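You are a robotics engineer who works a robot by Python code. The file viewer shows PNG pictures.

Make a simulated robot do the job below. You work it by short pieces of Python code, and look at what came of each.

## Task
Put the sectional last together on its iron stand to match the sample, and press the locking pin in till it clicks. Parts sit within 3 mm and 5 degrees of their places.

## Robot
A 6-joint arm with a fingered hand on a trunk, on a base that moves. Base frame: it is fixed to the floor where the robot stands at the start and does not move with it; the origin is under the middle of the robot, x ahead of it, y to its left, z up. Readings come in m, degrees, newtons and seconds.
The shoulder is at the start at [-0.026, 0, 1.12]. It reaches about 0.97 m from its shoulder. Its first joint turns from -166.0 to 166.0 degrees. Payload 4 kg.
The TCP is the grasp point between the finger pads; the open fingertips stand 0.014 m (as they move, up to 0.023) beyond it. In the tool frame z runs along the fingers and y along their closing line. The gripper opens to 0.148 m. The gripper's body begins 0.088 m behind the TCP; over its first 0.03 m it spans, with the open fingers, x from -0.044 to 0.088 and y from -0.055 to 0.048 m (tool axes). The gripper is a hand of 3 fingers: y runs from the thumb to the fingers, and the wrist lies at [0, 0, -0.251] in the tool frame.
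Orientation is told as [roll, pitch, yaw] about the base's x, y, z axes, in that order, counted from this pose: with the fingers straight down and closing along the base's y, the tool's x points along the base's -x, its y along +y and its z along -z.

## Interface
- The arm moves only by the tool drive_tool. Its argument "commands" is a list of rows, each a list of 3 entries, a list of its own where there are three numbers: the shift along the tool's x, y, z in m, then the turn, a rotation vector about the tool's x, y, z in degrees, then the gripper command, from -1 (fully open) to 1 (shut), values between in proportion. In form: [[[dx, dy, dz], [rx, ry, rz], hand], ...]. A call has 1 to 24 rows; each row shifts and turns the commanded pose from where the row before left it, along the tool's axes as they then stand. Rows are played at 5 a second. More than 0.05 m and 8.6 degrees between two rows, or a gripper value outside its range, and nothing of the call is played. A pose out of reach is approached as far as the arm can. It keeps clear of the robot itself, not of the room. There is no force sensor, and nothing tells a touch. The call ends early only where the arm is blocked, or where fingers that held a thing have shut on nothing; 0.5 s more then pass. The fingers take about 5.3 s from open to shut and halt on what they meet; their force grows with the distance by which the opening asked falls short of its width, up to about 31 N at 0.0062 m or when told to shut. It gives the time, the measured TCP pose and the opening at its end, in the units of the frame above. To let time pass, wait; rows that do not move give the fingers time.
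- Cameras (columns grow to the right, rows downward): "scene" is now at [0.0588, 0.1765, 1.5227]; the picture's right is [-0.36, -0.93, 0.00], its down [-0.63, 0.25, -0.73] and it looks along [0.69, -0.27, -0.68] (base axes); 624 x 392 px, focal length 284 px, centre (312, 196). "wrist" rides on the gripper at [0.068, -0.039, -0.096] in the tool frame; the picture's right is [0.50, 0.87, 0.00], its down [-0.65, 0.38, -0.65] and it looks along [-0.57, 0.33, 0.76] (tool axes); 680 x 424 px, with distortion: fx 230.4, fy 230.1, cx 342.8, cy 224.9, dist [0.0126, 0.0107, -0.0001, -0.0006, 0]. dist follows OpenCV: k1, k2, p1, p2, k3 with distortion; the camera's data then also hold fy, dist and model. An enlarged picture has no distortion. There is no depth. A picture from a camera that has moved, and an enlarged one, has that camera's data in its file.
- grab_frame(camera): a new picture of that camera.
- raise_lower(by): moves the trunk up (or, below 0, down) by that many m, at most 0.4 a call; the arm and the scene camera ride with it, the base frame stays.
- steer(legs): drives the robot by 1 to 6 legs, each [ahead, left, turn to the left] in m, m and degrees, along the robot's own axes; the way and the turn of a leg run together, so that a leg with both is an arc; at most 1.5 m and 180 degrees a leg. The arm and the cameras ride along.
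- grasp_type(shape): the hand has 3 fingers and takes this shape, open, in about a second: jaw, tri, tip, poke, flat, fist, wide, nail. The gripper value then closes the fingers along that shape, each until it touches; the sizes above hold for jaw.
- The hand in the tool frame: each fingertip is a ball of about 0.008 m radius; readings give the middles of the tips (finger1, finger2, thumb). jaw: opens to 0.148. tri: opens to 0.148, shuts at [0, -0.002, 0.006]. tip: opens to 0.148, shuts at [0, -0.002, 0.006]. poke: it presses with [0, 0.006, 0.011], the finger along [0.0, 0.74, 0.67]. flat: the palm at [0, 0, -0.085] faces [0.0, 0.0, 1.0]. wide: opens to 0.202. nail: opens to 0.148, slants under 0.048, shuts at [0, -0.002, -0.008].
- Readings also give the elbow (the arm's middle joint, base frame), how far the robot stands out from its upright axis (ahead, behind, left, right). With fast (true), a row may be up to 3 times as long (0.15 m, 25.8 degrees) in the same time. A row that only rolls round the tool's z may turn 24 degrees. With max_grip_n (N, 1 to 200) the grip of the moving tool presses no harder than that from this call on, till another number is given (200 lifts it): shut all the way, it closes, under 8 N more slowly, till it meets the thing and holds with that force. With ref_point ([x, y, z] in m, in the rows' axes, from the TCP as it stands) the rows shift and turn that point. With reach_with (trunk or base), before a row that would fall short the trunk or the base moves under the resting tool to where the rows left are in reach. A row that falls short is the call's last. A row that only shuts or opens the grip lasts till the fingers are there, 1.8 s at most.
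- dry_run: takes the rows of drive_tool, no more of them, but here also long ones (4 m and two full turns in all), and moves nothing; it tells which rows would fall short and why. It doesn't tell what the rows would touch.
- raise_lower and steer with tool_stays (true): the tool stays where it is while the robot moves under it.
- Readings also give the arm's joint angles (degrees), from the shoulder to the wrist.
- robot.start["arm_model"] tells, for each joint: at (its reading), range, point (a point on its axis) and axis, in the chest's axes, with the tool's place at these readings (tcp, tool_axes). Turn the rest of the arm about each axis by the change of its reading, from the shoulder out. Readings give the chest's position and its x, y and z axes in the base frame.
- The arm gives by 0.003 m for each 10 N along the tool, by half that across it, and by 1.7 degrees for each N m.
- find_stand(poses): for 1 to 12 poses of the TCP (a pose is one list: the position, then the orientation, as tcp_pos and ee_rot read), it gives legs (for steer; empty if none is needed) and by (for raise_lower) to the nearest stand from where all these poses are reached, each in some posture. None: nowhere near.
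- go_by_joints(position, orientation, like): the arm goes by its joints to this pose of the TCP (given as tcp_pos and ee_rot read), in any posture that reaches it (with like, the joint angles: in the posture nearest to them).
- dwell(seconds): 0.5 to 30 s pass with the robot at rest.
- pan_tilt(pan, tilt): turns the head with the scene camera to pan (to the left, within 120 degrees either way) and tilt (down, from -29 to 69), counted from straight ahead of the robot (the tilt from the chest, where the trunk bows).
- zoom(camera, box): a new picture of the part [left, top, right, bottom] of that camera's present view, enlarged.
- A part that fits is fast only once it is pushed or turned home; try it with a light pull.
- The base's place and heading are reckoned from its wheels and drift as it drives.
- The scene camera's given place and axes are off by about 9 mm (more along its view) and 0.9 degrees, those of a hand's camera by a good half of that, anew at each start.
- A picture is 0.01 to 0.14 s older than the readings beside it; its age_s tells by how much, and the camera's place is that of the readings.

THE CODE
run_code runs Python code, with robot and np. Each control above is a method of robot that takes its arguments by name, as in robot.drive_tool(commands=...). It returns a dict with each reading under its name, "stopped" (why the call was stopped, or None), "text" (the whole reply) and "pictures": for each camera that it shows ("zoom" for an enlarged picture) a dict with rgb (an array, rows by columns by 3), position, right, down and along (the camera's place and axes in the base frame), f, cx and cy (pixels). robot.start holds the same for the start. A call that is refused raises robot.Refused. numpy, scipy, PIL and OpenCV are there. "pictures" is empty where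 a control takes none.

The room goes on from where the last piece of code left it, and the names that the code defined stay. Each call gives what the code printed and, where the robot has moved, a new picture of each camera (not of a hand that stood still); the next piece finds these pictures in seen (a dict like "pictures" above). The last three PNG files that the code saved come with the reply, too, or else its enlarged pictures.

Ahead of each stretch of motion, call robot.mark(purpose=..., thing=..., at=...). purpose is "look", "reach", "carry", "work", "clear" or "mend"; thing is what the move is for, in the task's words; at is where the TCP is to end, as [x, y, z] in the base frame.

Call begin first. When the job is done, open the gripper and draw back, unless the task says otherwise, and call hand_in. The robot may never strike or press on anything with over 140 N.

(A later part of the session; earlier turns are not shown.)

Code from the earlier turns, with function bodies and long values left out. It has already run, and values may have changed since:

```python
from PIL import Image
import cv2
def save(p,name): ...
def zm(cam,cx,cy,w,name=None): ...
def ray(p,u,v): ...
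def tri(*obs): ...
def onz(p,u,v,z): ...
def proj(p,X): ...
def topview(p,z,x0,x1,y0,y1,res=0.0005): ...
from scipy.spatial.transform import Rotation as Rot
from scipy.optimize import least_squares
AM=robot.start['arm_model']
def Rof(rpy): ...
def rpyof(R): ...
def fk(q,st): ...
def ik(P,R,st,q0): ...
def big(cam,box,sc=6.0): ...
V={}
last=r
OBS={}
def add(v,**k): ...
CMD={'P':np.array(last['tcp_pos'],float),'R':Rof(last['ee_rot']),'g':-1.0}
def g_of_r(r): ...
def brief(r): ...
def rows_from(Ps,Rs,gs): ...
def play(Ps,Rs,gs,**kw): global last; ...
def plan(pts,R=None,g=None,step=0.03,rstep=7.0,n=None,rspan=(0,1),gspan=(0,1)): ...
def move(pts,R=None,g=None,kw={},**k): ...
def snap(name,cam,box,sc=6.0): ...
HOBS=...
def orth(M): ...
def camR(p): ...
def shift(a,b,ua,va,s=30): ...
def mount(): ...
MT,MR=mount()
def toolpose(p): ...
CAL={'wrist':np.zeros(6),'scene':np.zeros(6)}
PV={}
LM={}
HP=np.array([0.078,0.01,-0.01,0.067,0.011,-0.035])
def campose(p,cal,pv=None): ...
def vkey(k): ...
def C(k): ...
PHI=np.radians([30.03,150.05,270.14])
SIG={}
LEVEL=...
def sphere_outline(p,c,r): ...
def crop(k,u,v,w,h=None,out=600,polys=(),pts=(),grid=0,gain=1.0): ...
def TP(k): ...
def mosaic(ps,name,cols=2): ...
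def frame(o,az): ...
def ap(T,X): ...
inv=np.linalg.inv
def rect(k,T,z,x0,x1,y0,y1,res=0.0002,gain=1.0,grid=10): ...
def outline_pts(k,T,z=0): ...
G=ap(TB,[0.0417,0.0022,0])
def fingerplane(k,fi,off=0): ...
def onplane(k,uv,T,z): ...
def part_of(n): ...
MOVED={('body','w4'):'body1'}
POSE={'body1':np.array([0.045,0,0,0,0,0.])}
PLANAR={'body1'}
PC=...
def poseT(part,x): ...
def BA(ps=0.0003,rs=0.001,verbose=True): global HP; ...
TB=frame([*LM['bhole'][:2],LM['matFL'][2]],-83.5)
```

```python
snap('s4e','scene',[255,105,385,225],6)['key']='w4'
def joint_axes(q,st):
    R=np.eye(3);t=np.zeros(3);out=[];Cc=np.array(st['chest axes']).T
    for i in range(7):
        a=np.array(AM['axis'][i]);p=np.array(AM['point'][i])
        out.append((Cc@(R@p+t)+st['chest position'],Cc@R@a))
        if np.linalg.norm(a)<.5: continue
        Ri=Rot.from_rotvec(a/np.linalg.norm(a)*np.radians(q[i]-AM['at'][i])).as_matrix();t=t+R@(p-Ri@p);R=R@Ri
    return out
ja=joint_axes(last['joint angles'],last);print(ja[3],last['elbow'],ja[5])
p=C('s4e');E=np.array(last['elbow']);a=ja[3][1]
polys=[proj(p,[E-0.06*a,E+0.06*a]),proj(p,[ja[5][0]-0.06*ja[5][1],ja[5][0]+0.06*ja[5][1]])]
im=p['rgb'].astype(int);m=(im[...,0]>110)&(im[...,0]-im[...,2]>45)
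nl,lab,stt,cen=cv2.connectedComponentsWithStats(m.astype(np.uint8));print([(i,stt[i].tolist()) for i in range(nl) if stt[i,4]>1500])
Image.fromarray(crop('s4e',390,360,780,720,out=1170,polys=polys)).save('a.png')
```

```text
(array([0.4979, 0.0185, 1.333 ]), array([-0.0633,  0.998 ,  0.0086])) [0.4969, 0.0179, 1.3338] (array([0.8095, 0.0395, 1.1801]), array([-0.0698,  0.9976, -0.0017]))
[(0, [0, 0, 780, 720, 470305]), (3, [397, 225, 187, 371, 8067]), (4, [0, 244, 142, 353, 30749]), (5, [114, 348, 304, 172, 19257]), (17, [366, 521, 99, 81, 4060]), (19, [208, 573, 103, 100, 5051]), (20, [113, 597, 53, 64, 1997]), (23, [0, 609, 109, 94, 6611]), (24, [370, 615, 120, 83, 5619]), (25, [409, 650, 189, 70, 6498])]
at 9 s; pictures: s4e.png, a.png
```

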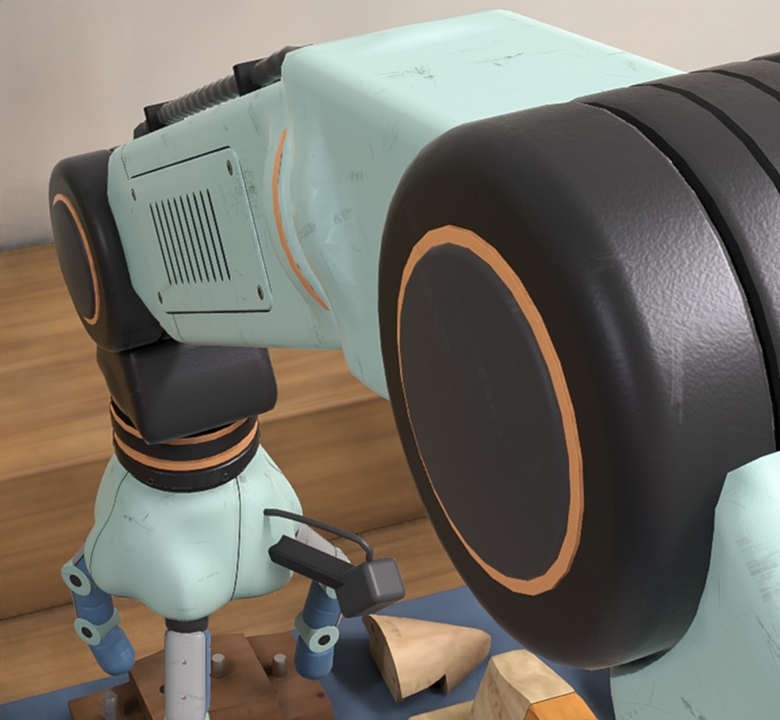

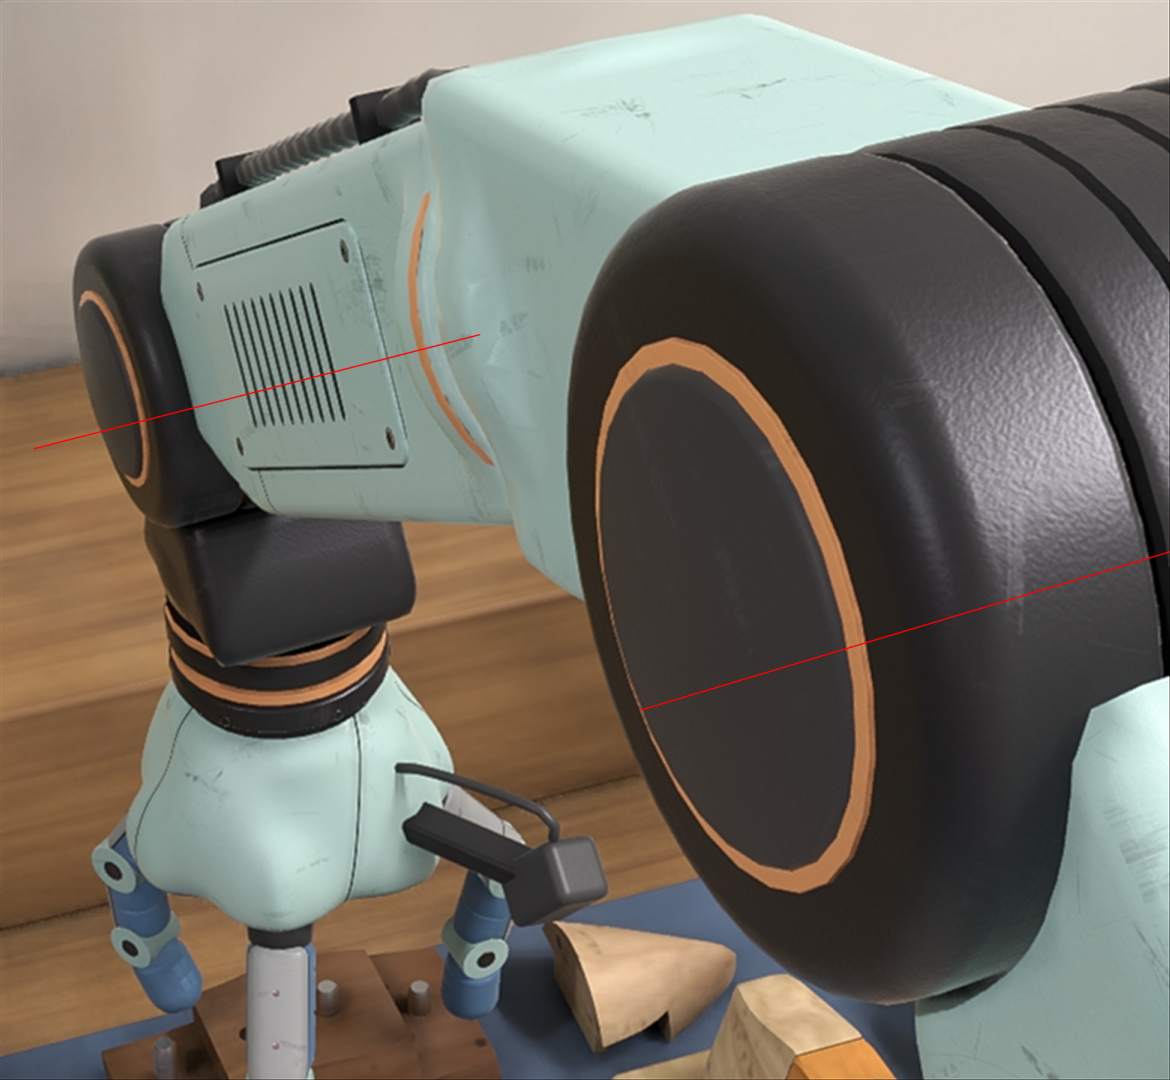

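```python
import inspect
AXOBS=[('s4e',(489,409),np.array(last['elbow'])*0.5+ja[3][0]*0.5,ja[3][1]),('s4e',(77,259),np.array(last['tcp_pos'])+Rof(last['ee_rot'])@[0,0,-0.251],ja[5][1])]
def BA(ps=0.0003,rs=0.001,verbose=True):
    global HP
    names=[n for n,o in OBS.items() if len({vkey(v) for v in o})>=2]
    keys=sorted({vkey(v) for n in names for v in OBS[n]}|{vkey(h[0]) for h in HOBS})
    pid=lambda n,v:MOVED.get((part_of(n),vkey(v)[1]))
    def Cm(n,v):
        q=C(v);i=pid(n,v)
        if i:
            Ti=inv(poseT(part_of(n),POSE[i]));q['position']=ap(Ti,q['position'])
            for a in('right','down','along'): q[a]=Ti[:3,:3]@q[a]
        return q
    X0=[LM[n] if n in LM else tri(*[(Cm(n,v),*uv) for v,uv in OBS[n].items()])[0] for n in names]
    pids=sorted({pid(n,v) for n in names for v in OBS[n]}-{None})
    x0=np.r_[CAL['wrist'],CAL['scene'],HP,np.concatenate([PV.get(k,np.zeros(6)) for k in keys]+[POSE[i] for i in pids]),np.ravel(X0)]
    o1=18+6*len(keys);o=o1+6*len(pids);views=sorted({v for n in names for v in OBS[n]}|{h[0] for h in HOBS}|{h[0] for h in AXOBS})
    grp={}
    for i,n in enumerate(names):
        for v,uv in OBS[n].items(): grp.setdefault((v,pid(n,v),part_of(n) if pid(n,v) else None),[]).append((i,*uv,SIG.get(n,2. if ('mat' in n or 'pintop' in n) else 1.)))
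    grp={k:(np.array(a)[:,0].astype(int),np.array(a)[:,1:3],np.array(a)[:,3]) for k,a in grp.items()}
    CR={v:camR(V[v]) for v in V}
    def cpf(v,cal,pv):
        R=CR[v];return V[v]['position']+R@cal[:3]+pv[:3],cv2.Rodrigues(pv[3:])[0]@R@cv2.Rodrigues(cal[3:])[0]
    def res(x,rep=False):
        cal={'wrist':x[:6],'scene':x[6:12]};hp=x[12:18];pv=dict(zip(keys,x[18:o1].reshape(-1,6)));po=dict(zip(pids,x[o1:o].reshape(-1,6)));X=x[o:].reshape(-1,3)
        cp={v:cpf(v,cal[V[v]['cam']],pv[vkey(v)]) for v in views}
        def pr(v,P):
            t,R=cp[v];c=(np.atleast_2d(P)-t)@R;return V[v]['f']*c[:,:2]/c[:,2:]+[V[v]['cx'],V[v]['cy']]
        out=[]
        for (v,i_,pt),(ii,uv,sg) in grp.items():
            e=pr(v,ap(poseT(pt,po[i_]),X[ii]) if i_ else X[ii])-uv;out.append((e/sg[:,None]).ravel())
            if rep and np.abs(e).max()>2.5: print(v,i_ or '','rms %.2f'%np.sqrt((e**2).mean()),[(names[i],np.round(k,1).tolist()) for i,k in zip(ii,e) if np.abs(k).max()>2.5])
        for v,fi,s,j,uv in HOBS:
            wk=V[v].get('key',v);t,R=cpf(wk,np.zeros(6),pv[('wrist',wk)]);R=R@MR.T;t=t-R@MT
            r_,w,z=hp[3*j:3*j+3];c,sn=np.cos(PHI[fi]),np.sin(PHI[fi])
            e=(pr(v,t+R@np.array([r_*c-s*w*sn,0.0005+r_*sn+s*w*c,z]))-uv).ravel()
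            out.append(e/(3 if V[v]['cam']=='wrist' else 1))
            if rep and np.abs(e).max()>4: print('hand',v,fi,j,e)
        for v,uv,P,a in AXOBS:
            t,R=cp[v];d=R@[(uv[0]-V[v]['cx'])/V[v]['f'],(uv[1]-V[v]['cy'])/V[v]['f'],1];n_=np.cross(d,a);e=(P-t)@n_/np.linalg.norm(n_);out.append([e/0.001])
            if rep: print('axis',round(e*1000,2))
        out.append([(hp[2]+0.0188)/0.001])
        for g in LEVEL:
            z=X[[names.index(n) for n in g if n in names],2];out.append((z-z.mean())/0.0003)
        for i in pids:
            if i in PLANAR: out.append(po[i][2:5]/[0.0001,0.001,0.001])
        out+= [x[:3]/0.006,x[3:6]/0.008,x[6:9]/0.008,x[9:12]/0.015]
        for k in keys: out+=[pv[k][:3]/(ps if k[0]=='wrist' else 0.0001),pv[k][3:]/(rs if k[0]=='wrist' else 0.0003)]
        return np.concatenate(out)
    s=least_squares(res,x0,x_scale=0.001,max_nfev=6)
    s=least_squares(res,s.x,x_scale=0.001,loss='soft_l1',f_scale=1.5,max_nfev=12);x=s.x
    CAL['wrist']=x[:6];CAL['scene']=x[6:12];HP=x[12:18];PV.update(zip(keys,x[18:o1].reshape(-1,6)));POSE.update(zip(pids,x[o1:o].reshape(-1,6)));LM.update(zip(names,x[o:].reshape(-1,3)))
    if verbose:
        res(x,True);sd=np.sqrt(np.diag(np.linalg.pinv(s.jac.T@s.jac)))
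        print('wrist',x[:6],'sd',sd[:6],'tool',MR@x[:3]);print('scene',x[6:12],'sd',sd[6:12]);print(HP)
        for k in keys: 
            if k[0]=='wrist': print(k[1],np.round(PV[k]*1000,1))
        for i in pids: print(i,POSE[i][:3],np.degrees(POSE[i][3:]))
BA()
ZM=LM['matFL'][2];print('mat',ZM,LM['matBL'],LM['oL'])
TB=frame([*LM['bhole'][:2],ZM],-83.9)
for n in LM:
    if part_of(n)=='body': print(n,ap(inv(TB),LM[n])*1000)
TB1=poseT('body',POSE['body1'])@TB
G=ap(TB1,[0.0417,0.0022,0]);print(G,np.degrees(np.arctan2(TB1[1,0],TB1[0,0])))
# riser and toe B
for uv in [(2,1010),(600,1255)]: print('riser foot',onz(C('w4'),*uv,ZM-0.01))
for uv in [(403,170),(335,408)]: print('toeB',onz(C('w4f'),*uv,ZM+0.016))
print('riser top',tri((C('s2'),128,122),(C('w1f'),607,738)))
```

```text
s1  rms 1.01 [('matFR', [3.9, 0.3]), ('matBL', [-2.9, 1.3])]
w2  rms 0.84 [('b_stepR', [2.6, -0.1]), ('pb3', [-0.7, 2.9]), ('i_inR', [-2.8, 1.6])]
axis -0.73
axis -1.43
wrist [ 0.0029 -0.0053  0.012  -0.0032 -0.0027  0.0012] sd [0.0002 0.0008 0.0009 0.0013 0.0013 0.0016] tool [-0.0018  0.0044  0.0126]
scene [-0.0013 -0.0041  0.0004  0.0037 -0.0014  0.0031] sd [0.0013 0.0011 0.0011 0.0016 0.0018 0.0012]
[ 0.0782  0.0083 -0.017   0.0664  0.0088 -0.0486]
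w1 [ 0.1  0.1 -0.1 -0.3 -0.6  0.1]
w2 [-0.  -0.1  0.4 -0.5 -0.2 -0.5]
w3 [-0.3 -0.3 -0.1 -0.2  0.7  0.4]
w4 [ 0.1  0.2 -0.3  0.4  0.1  0.1]
body1 [ 0.0428 -0.0283  0.    ] [ 0.0006  0.0008 -4.4614]
mat 0.8725916909487749 [0.8942 0.2341 0.8727] [0.6559 0.0186 0.8882]
hpeg [-28.7093  -0.1263  36.6392]
mpeg [28.131  -0.3781 40.0651]
tpeg [60.7096  0.1063 26.0889]
bhole [-0.      0.     28.8182]
b_rearR [-45.816  -23.3915  14.5223]
b_stepR [-12.4028 -19.8052  28.5118]
b_stepL [-12.5046  24.0008  28.7537]
b_fstepL [49.1432 21.5441 28.6584]
b_fstepR [ 48.9285 -20.9356  28.6915]
bk1 [ 73.6934 -23.1516  15.9756]
bk2 [-28.6037 -19.6083  15.5027]
b_inR [-12.4073 -20.79    16.3661]
b_finR [ 49.6181 -31.8182  17.006 ]
bk3 [52.4064 13.4878 15.6354]
[0.8485 0.0111 0.8726] -88.36141409295537
riser foot [ 0.9581 -0.0243  0.8626]
riser foot [0.963  0.1285 0.8626]
toeB [ 0.8076 -0.0589  0.8886]
toeB [ 0.8689 -0.0637  0.8886]
riser top (array([ 0.9606, -0.2872,  0.9536]), [np.float64(0.0004640259537777563), np.float64(0.00046402595377776317)])
at 9 s; pictures: none, as the robot has not moved
```

```python
robot.mark(purpose='reach',thing='middle section of the last',at=[G[0],G[1],0.8895])
move([[G[0]-0.008,G[1]+0.006,0.927],[G[0]-0.0003,G[1]+0.0003,0.916],[G[0]-0.0003,G[1]+0.0003,0.8903]],R=Rof([0,0,1.6]),g=g_of_r(0.052),step=0.014,rspan=(0,0.6),gspan=(0,0.6))
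snap('w5','wrist',[190,40,520,330],4.5);snap('s5','scene',[240,155,344,255])['key']='w5'
```

```text
t 10.4 stopped None tcp [0.8485, 0.0107, 0.89] rot [0.0, 0.3, 1.5] open 0.0877 q [-0.8, 51.8, 0.0, 59.6, -0.2, 61.1, -90.6]
 cmd [0.8482 0.0114 0.8903] [0.  0.  1.6]  meas-cmd mm [ 0.2536 -0.7069 -0.3   ] chest [0.1584, 0.0005, 1.1242]
 tips [[0.0449, 0.0263, 0.0054], [-0.045, 0.0266, 0.0065], [-0.0004, -0.0519, 0.0065]] r [0.052  0.0523 0.0519]
at 10 s; pictures: scene, wrist, w5.png, s5.png
```

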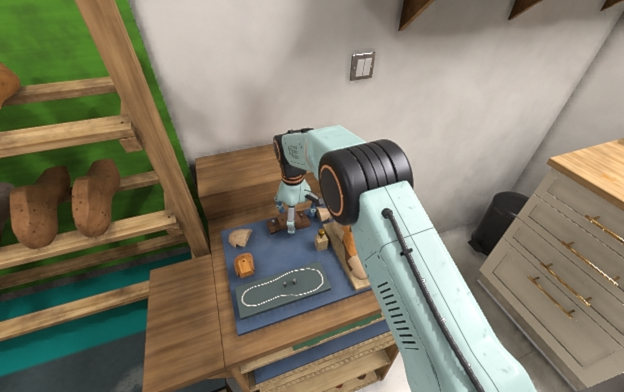

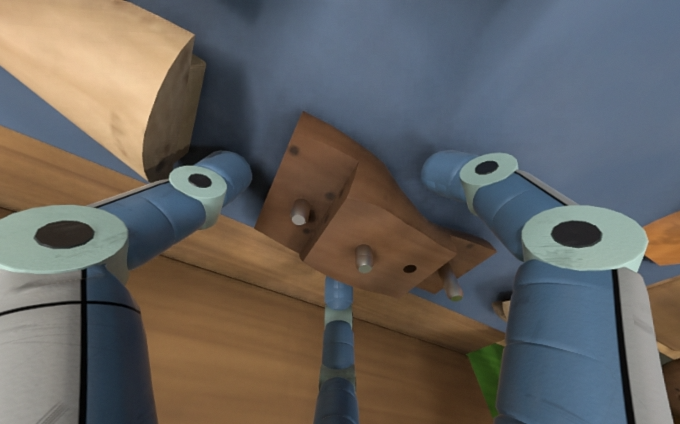

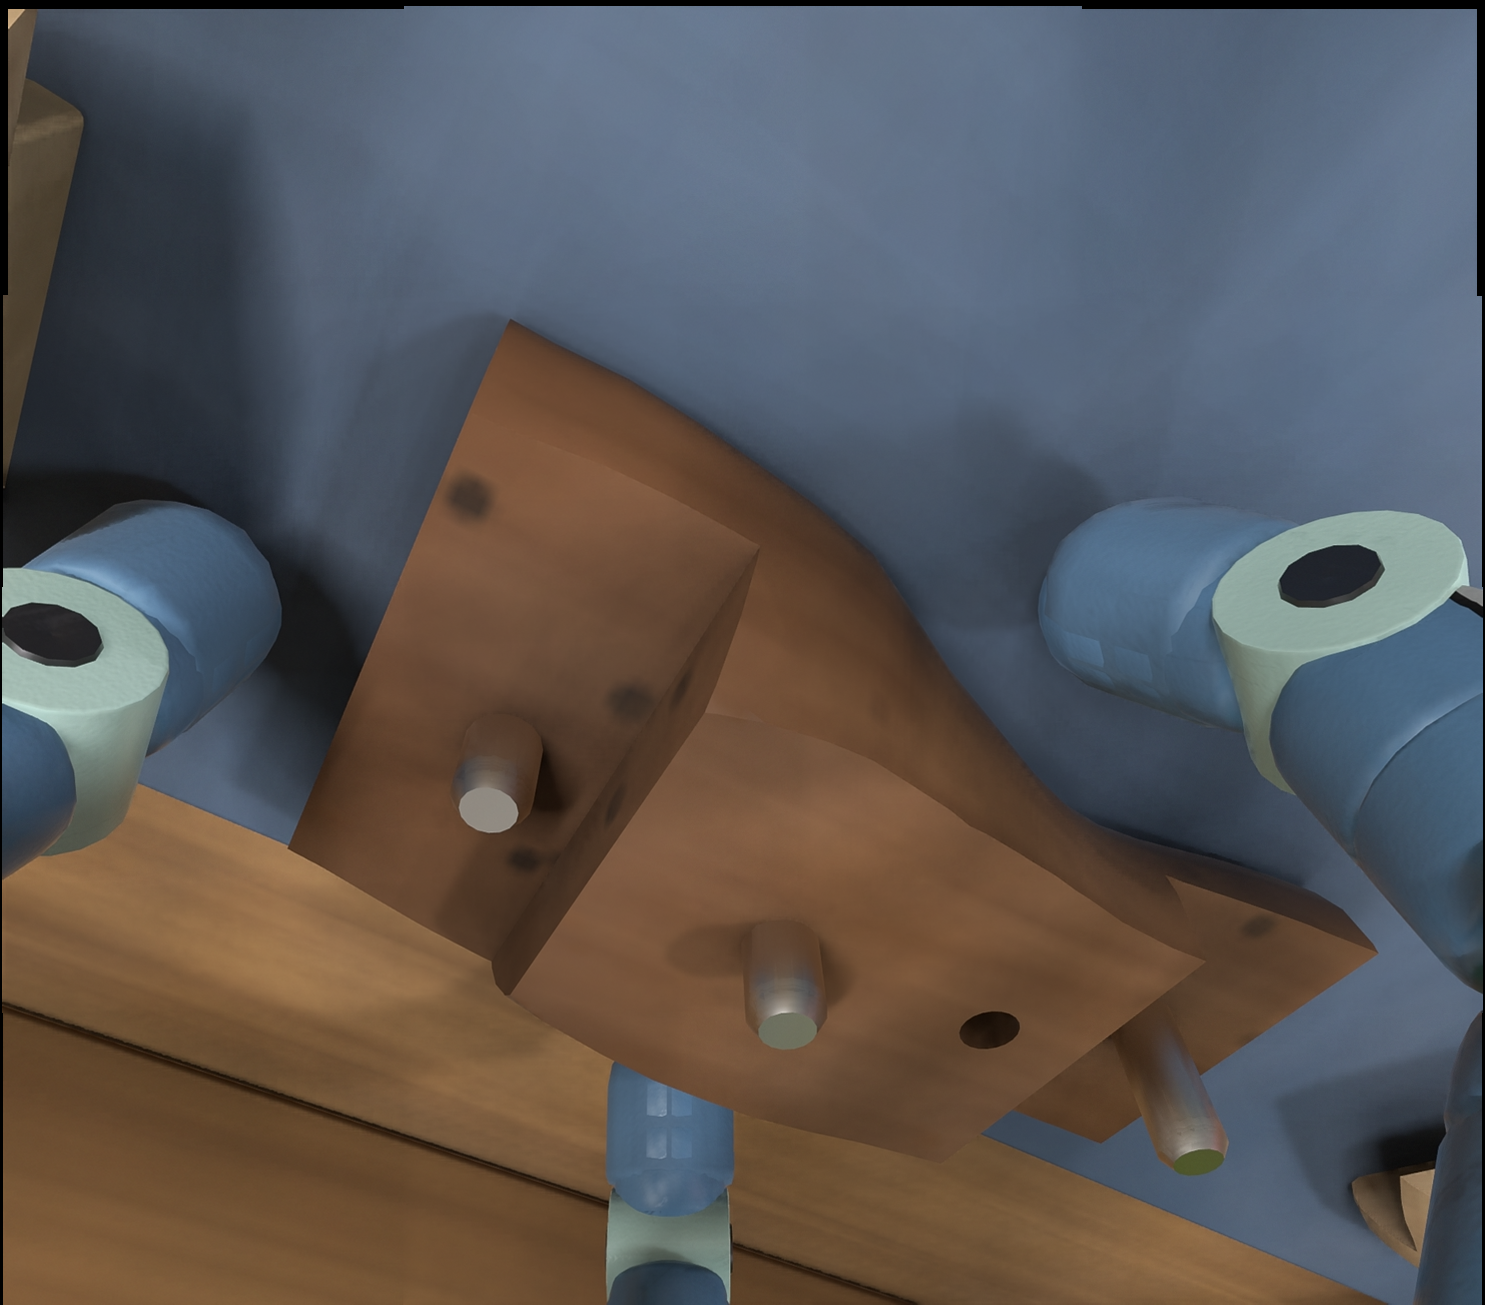

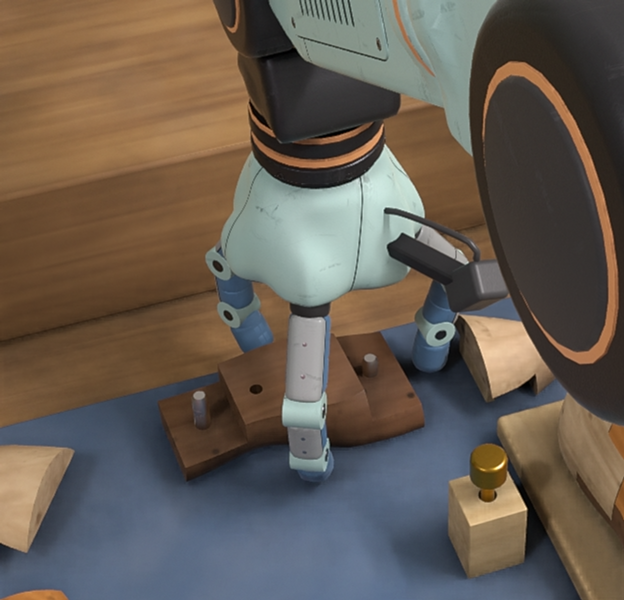

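```python
add('w5',hpeg=(1198.5,1162),mpeg=(787.5,1031),tpeg=(488.5,809.5),bhole=(989.5,1030),b_rearR=(1379,953),b_stepR=(1205,961),b_stepL=(940,1163),b_fstepL=(509,995),b_fstepR=(707,711),
 bk1=(470,497),bk2=(1256,927.5),b_inR=(1167,876),b_finR=(759,546),bk3=(524,859.5),b_frontL=(288,848),b_rearL=(1103,1142),b_finL=(492,961))
add('w3',b_frontL=(213,1020),b_rearL=(628,1201));add('s1',b_frontL=(499,219),b_rearL=(274,307))
add('s5',hpeg=(198.5,396),tpeg=(370,358),bhole=(256,389.5),b_rearL=(159,399),b_frontL=(381,332),t_L=(25,552),t_R=(74,448))
MOVED[('body','w5')]='body1'
def grip(g,n=1,**kw): return play([CMD['P']]*n,[CMD['R']]*n,[g]*n,**kw)
grip(1.0,max_grip_n=14)
snap('w6','wrist',[190,40,520,330],4.5);
```

```text
t 12.0 stopped None tcp [0.8484, 0.0107, 0.8901] rot [0.0, 0.3, 1.5] open 0.0643 q [-0.8, 51.8, 0.0, 59.7, -0.2, 61.0, -90.5]
 cmd [0.8482 0.0114 0.8903] [0.  0.  1.6]  meas-cmd mm [ 0.1536 -0.7069 -0.2   ] chest [0.1584, 0.0005, 1.1242]
 tips [[0.035, 0.0205, 0.006], [-0.0349, 0.0197, 0.0054], [-0.0002, -0.0397, 0.0049]] r [0.0406 0.0401 0.0397]
at 12 s; pictures: scene, wrist, w6.png
```

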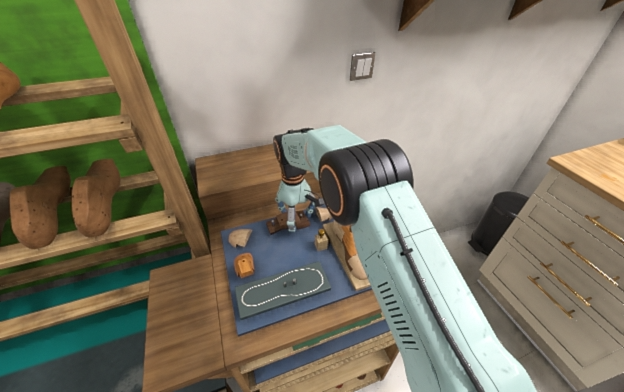

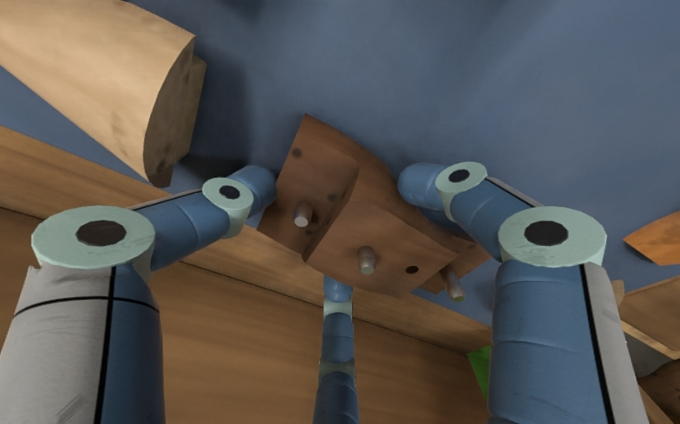

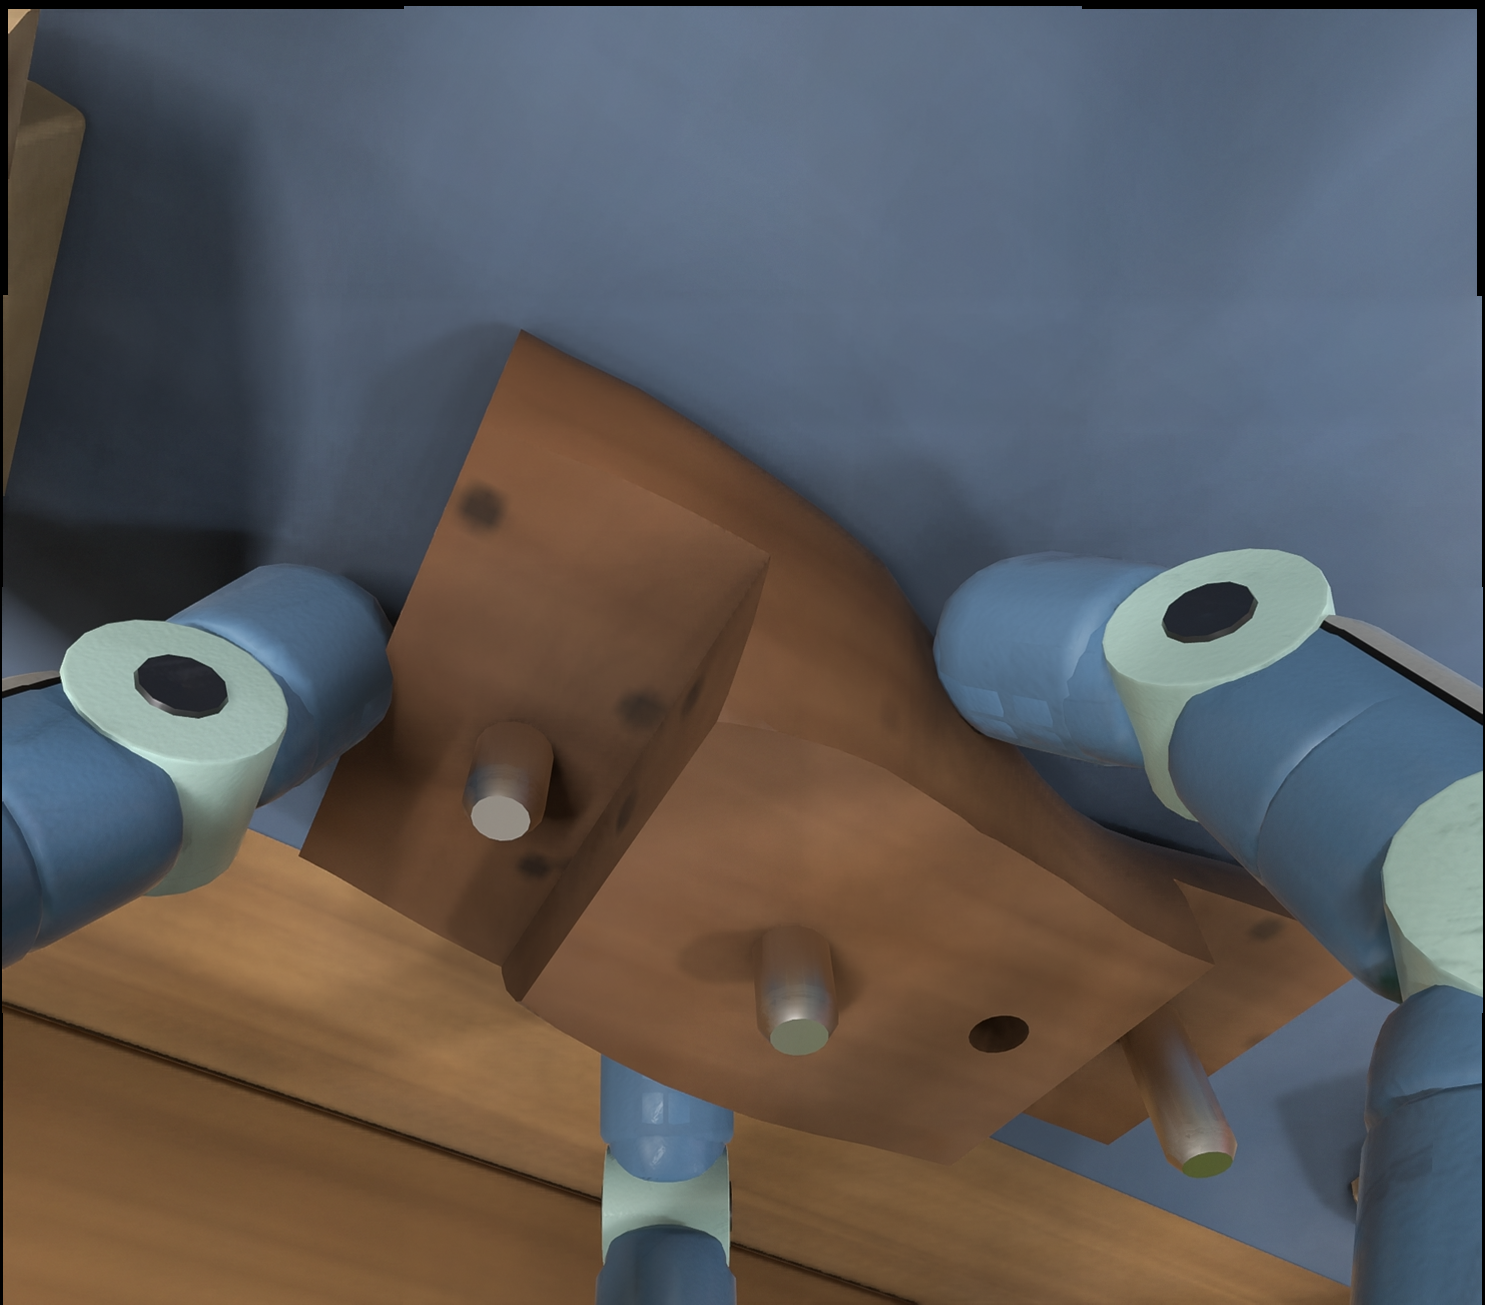

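```python
BA()
ZM=LM['matFL'][2]
d=LM['tpeg']-LM['hpeg'];azB=np.degrees(np.arctan2(d[1],d[0]));TB=frame([*LM['bhole'][:2],ZM],azB);print(azB)
for n in LM:
    if part_of(n)=='body': print(n,np.round(ap(inv(TB),LM[n])*1000,2))
d=LM['matFR']-LM['matFL']+LM['matBR']-LM['matBL'];azS=np.degrees(np.arctan2(d[1],d[0]));print(azS)
TS=frame([*LM['bigpeg'][:2],LM['oL'][2]],azS)
TSa=frame([*LM['spintop'][:2],ZM],azS-90);print(LM['spintop']-[0,0,ZM])
mosaic([rect(k,TSa,0.011,-0.115,0.14,-0.05,0.05,0.0002) for k in('s1','w1','w2')],'a.png',1)
OUT=np.vstack([outline_pts(k,TS) for k in('s1','w1')])
xs=np.arange(-0.128,0.069,0.001)
OL=np.array([[x,OUT[(abs(OUT[:,0]-x)<.0005)&(OUT[:,1]>0),1].mean()] for x in xs]);OR=np.array([[x,OUT[(abs(OUT[:,0]-x)<.0005)&(OUT[:,1]<0),1].mean()] for x in xs])
TB1=poseT('body',POSE['body1'])@TB
ims=[]
for k,T in (('w5',TB1),('w4',TB1),('w3',TB),('s1',TB)):
    o=rect(k,T,0.004,-0.055,0.085,-0.045,-0.01,0.0001,1.5)
    q=np.stack([(OR[:,0]+0.038+0.055)/0.0001,(-0.01-OR[:,1])/0.0001],1);cv2.polylines(o,[np.round(q*16).astype(np.int32)],False,(255,0,0),1,cv2.LINE_AA,4);ims.append(o)
mosaic(ims,'b.png',1)
```

```text
s1  rms 0.99 [('matFR', [3.7, 0.4]), ('b_rearR', [2.6, 0.7])]
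w2  rms 0.88 [('b_stepR', [2.9, -0.2]), ('pb3', [-0.8, 2.8]), ('i_inR', [-2.8, 1.6])]
w3  rms 0.68 [('b_finR', [-0.4, -2.5])]
axis -0.78
axis -1.37
wrist [ 0.0031 -0.0055  0.012  -0.0026 -0.0041  0.0015] sd [0.0002 0.0008 0.0009 0.0012 0.0012 0.0016] tool [-0.0017  0.0045  0.0127]
scene [-0.0021 -0.004   0.0001  0.0036 -0.0002  0.003 ] sd [0.0013 0.0011 0.001  0.0015 0.0018 0.0012]
[ 0.0783  0.0084 -0.0168  0.0665  0.0088 -0.0485]
w1 [ 0.   0.1 -0.  -0.1 -0.3  0.2]
w2 [ 0.  -0.1  0.3 -0.6 -0.1 -0.6]
w3 [-0.1 -0.4 -0.3 -0.3  0.5  0.2]
w4 [ 0.5 -0.1 -0.7  0.2 -0.1 -0.4]
w5 [-0.6  0.6  0.4  0.2  0.1  0.5]
body1 [ 0.0429 -0.0286  0.    ] [ 0.0194  0.0022 -4.4279]
-83.83246929756969
hpeg [-28.81  -0.07  36.33]
mpeg [28.19 -0.27 39.71]
tpeg [60.91 -0.07 25.86]
bhole [ 0.    0.   28.44]
b_rearR [-45.31 -23.9   15.17]
b_stepR [-12.47 -19.93  28.23]
b_stepL [-12.46  24.3   28.32]
b_fstepL [49.38 21.35 28.3 ]
b_fstepR [ 49.25 -21.44  28.34]
bk1 [ 73.82 -23.38  15.78]
bk2 [-28.77 -19.47  15.06]
b_inR [-12.96 -20.29  15.12]
b_finR [ 49.73 -31.84  16.07]
bk3 [52.65 13.41 15.46]
b_frontL [76.41 25.26 14.97]
b_rearL [-44.48  22.86  16.08]
-91.53557356506637
[ 0.6935 -0.0959  0.0948]
at 12 s; pictures: a.png, b.png
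```

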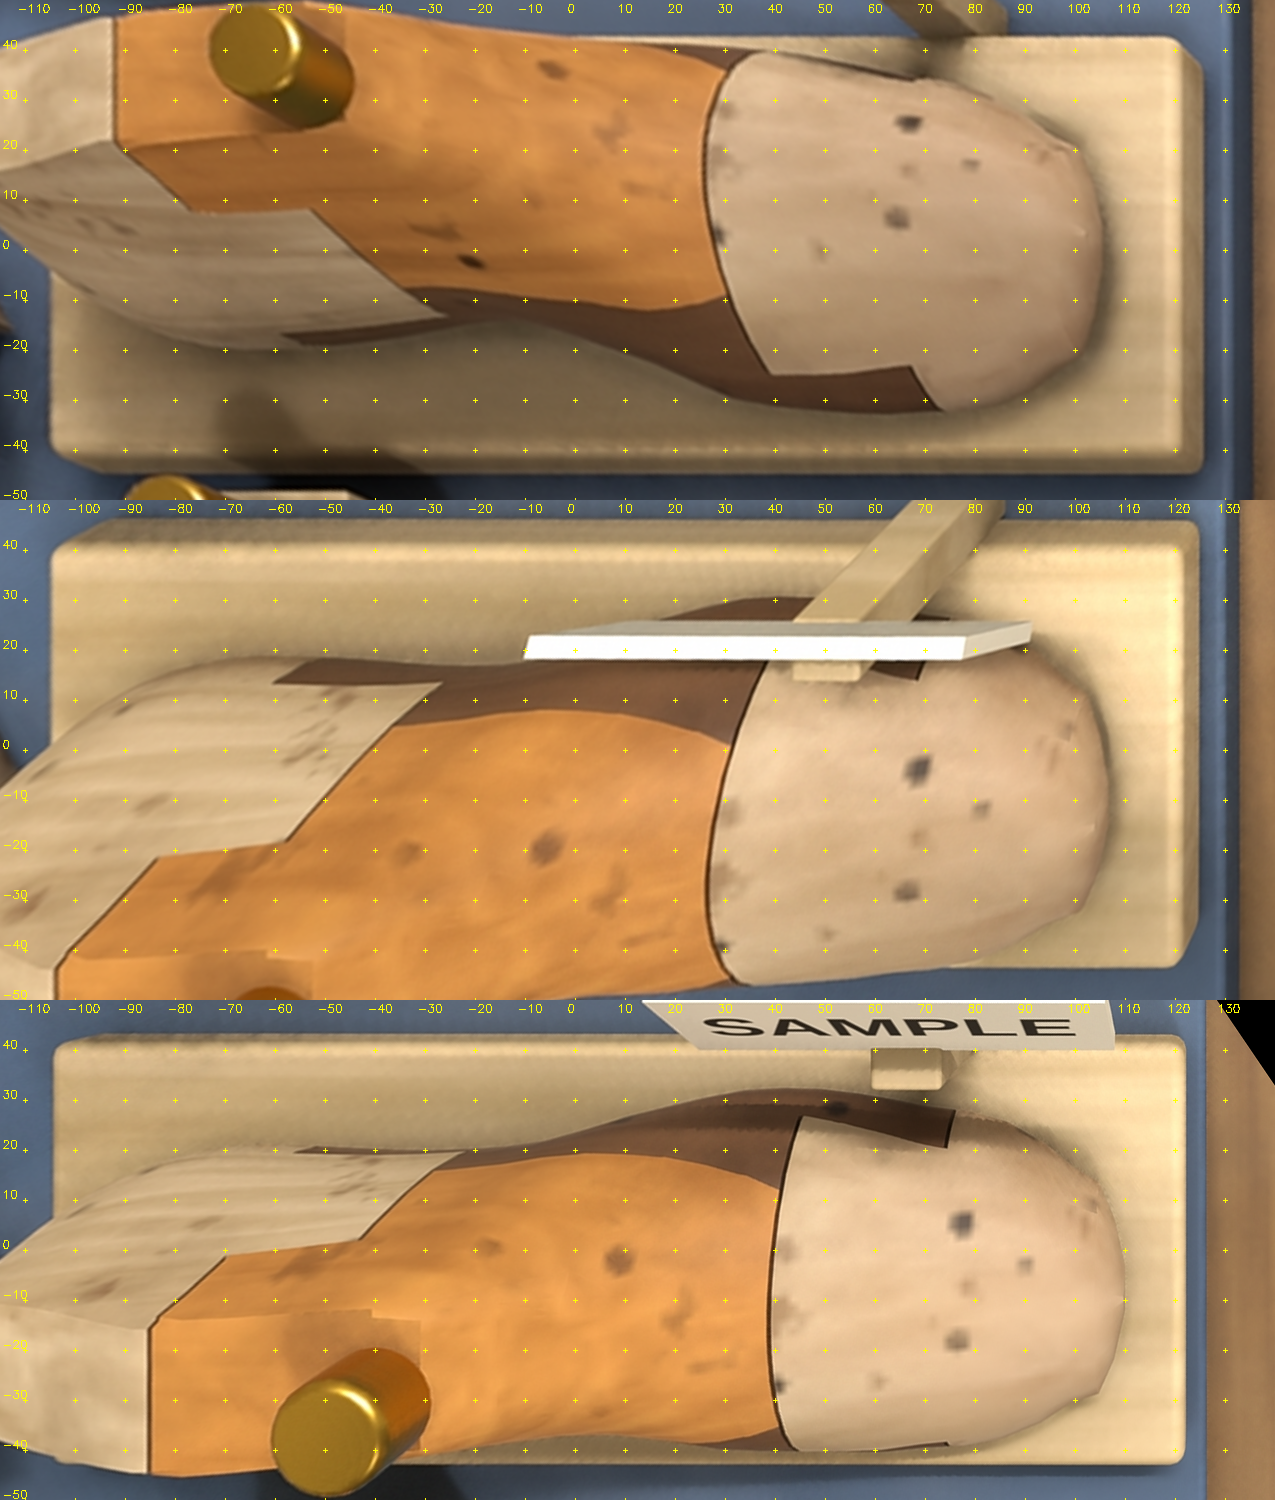

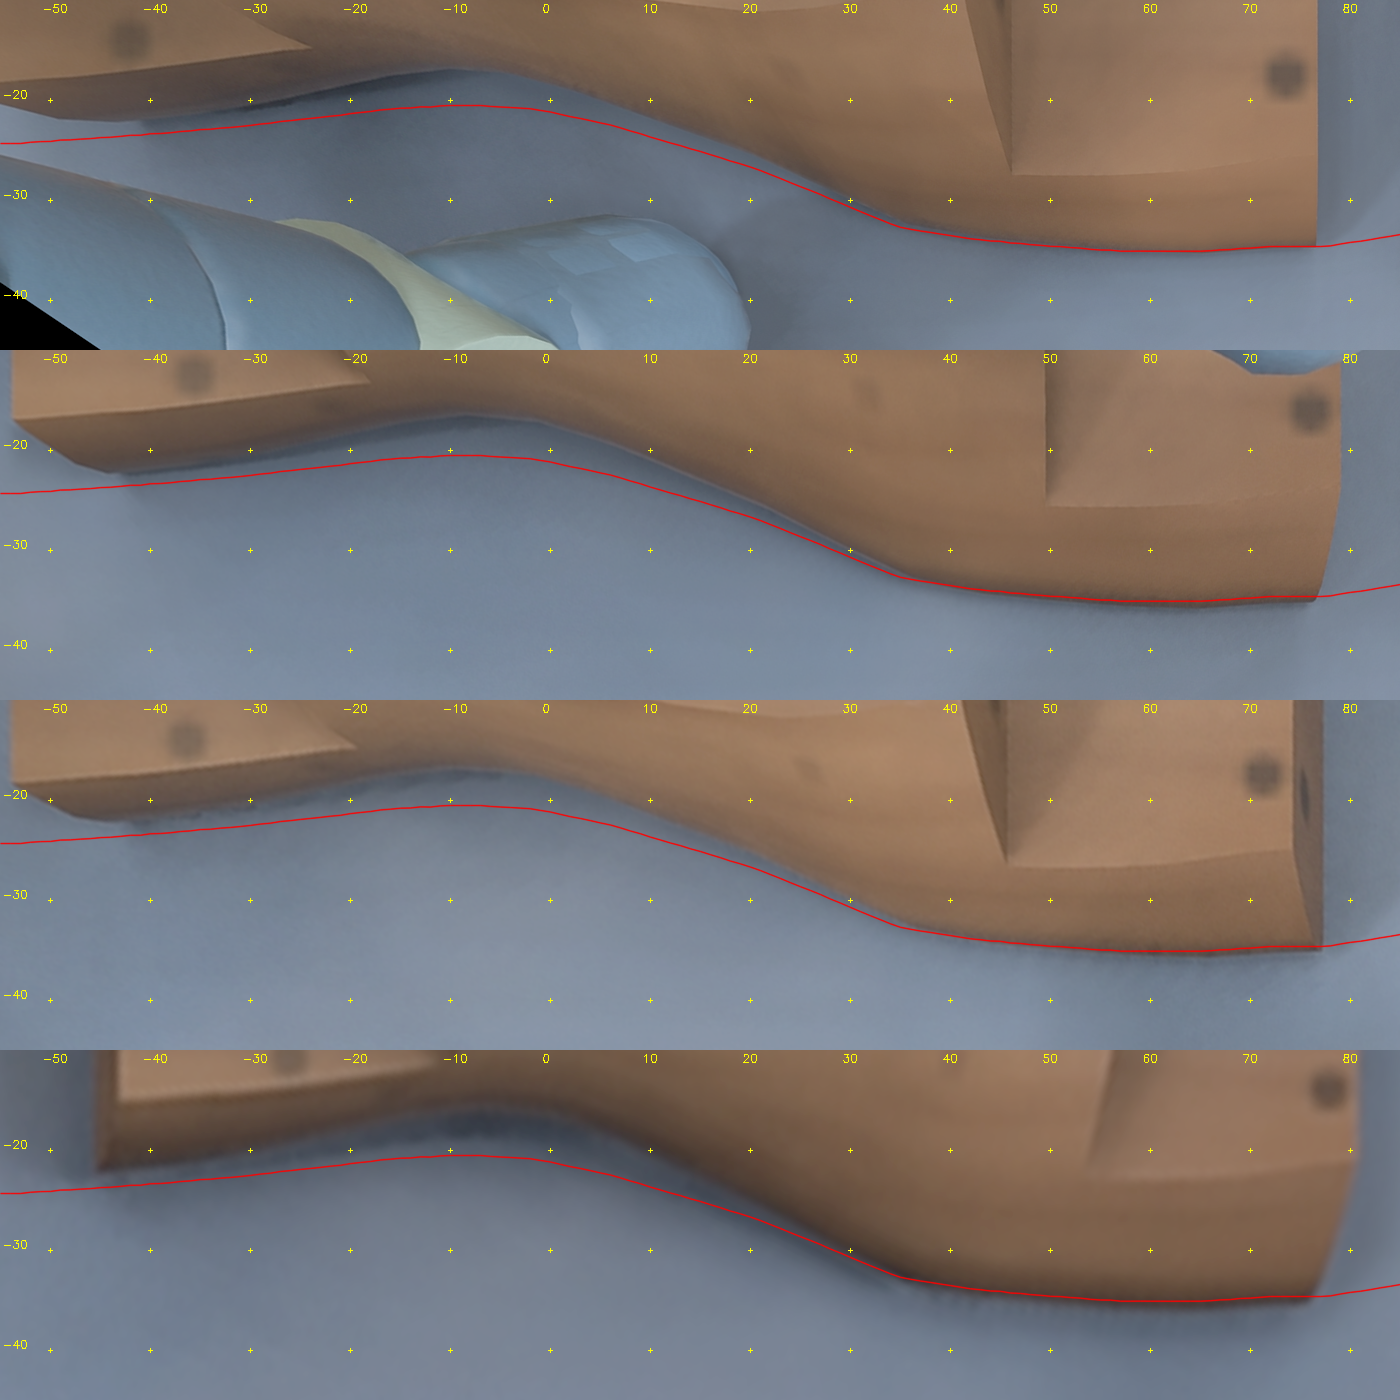

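```python
MB={n:ap(inv(TB),LM[n]) for n in LM if part_of(n)=='body'}
def TT(k):
    t,R=TP(k);T=np.eye(4);T[:3,:3]=R;T[:3,3]=t;return T
def dT(x):
    T=np.eye(4);T[:3,:3]=Rot.from_rotvec(x[3:]).as_matrix();T[:3,3]=x[:3];return T
def pnp(M,obs,T0,planar=False,v=True):
    cs={k:C(k) for k in obs}
    def res(x):
        T=T0@dT(x);o=[(proj(cs[k],ap(T,[M[n] for n in ob]))-np.array(list(ob.values()))).ravel() for k,ob in obs.items()]
        if planar: o.append(x[2:5]/[0.0001,0.001,0.001])
        return np.concatenate(o)
    s=least_squares(res,np.zeros(6),x_scale=0.001);s=least_squares(res,s.x,x_scale=0.001,loss='soft_l1',f_scale=1.5)
    if v: print('pnp rms %.2f max %.1f'%(np.sqrt((s.fun**2).mean()),np.abs(s.fun).max()))
    return T0@dT(s.x)
def show(n,T): print(n,np.round(T[:3,3]*1000,2),'mm',np.round(Rot.from_matrix(T[:3,:3]).as_euler('xyz',degrees=True),2),'deg')
ob6=dict(hpeg=(1207,1164.5),mpeg=(799,1037),tpeg=(500.5,818),bhole=(998.5,1034),b_stepR=(1214,964),b_stepL=(950,1166),b_fstepL=(519,1002),b_fstepR=(717,720),bk1=(481,508),bk2=(1265,929.5),b_inR=(1175,879),b_finR=(770,555),bk3=(534,866),b_frontL=(299,856),b_rearL=(1111,1144))
Tb=pnp(MB,{'w6':ob6},TB1);show('body',Tb)
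HB=inv(TT('w6'))@Tb
TBgoal=TS@frame([-0.0391,0,0],0)
Tg=TBgoal@inv(HB);print(Tg[:3,3],rpyof(Tg[:3,:3]),LM['bigpeg'][2]-TS[2,3])
robot.mark(purpose='carry',thing='middle section of the last',at=Tg[:3,3].tolist())
P0=CMD['P'];H=Tg[:3,3]+[0,0,0.0215]
move([P0+[-0.002,0.001,0.025],[0.80,0.04,0.96],[0.70,0.074,0.962],H+[0.004,0,0.016],H],R=Tg[:3,:3],step=0.024,rspan=(0.15,0.85))
snap('w7','wrist',[190,40,520,330],4.5);snap('s7','scene',[228,220,340,324])['key']='w7'
```

```text
pnp rms 0.53 max 1.3
body [846.45  53.   871.61] mm [  0.04  -0.12 -88.  ] deg
[0.6428 0.0806 0.9052] [ 0.1345  0.3492 -2.0976] 0.01446405839989695
t 15.5 stopped None tcp [0.6429, 0.0795, 0.9268] rot [0.2, 0.4, -2.1] open 0.0642 q [-9.8, 22.2, 0.0, 111.9, -1.6, 38.6, -76.8]
 cmd [0.6428 0.0806 0.9267] [ 0.1345  0.3492 -2.0976]  meas-cmd mm [ 0.1    -1.1499  0.0851] chest [0.1584, 0.0005, 1.1242]
 tips [[0.035, 0.0205, 0.006], [-0.0349, 0.0197, 0.0054], [-0.0002, -0.0397, 0.0049]] r [0.0406 0.0401 0.0397]
at 15 s; pictures: scene, wrist, w7.png, s7.png
```

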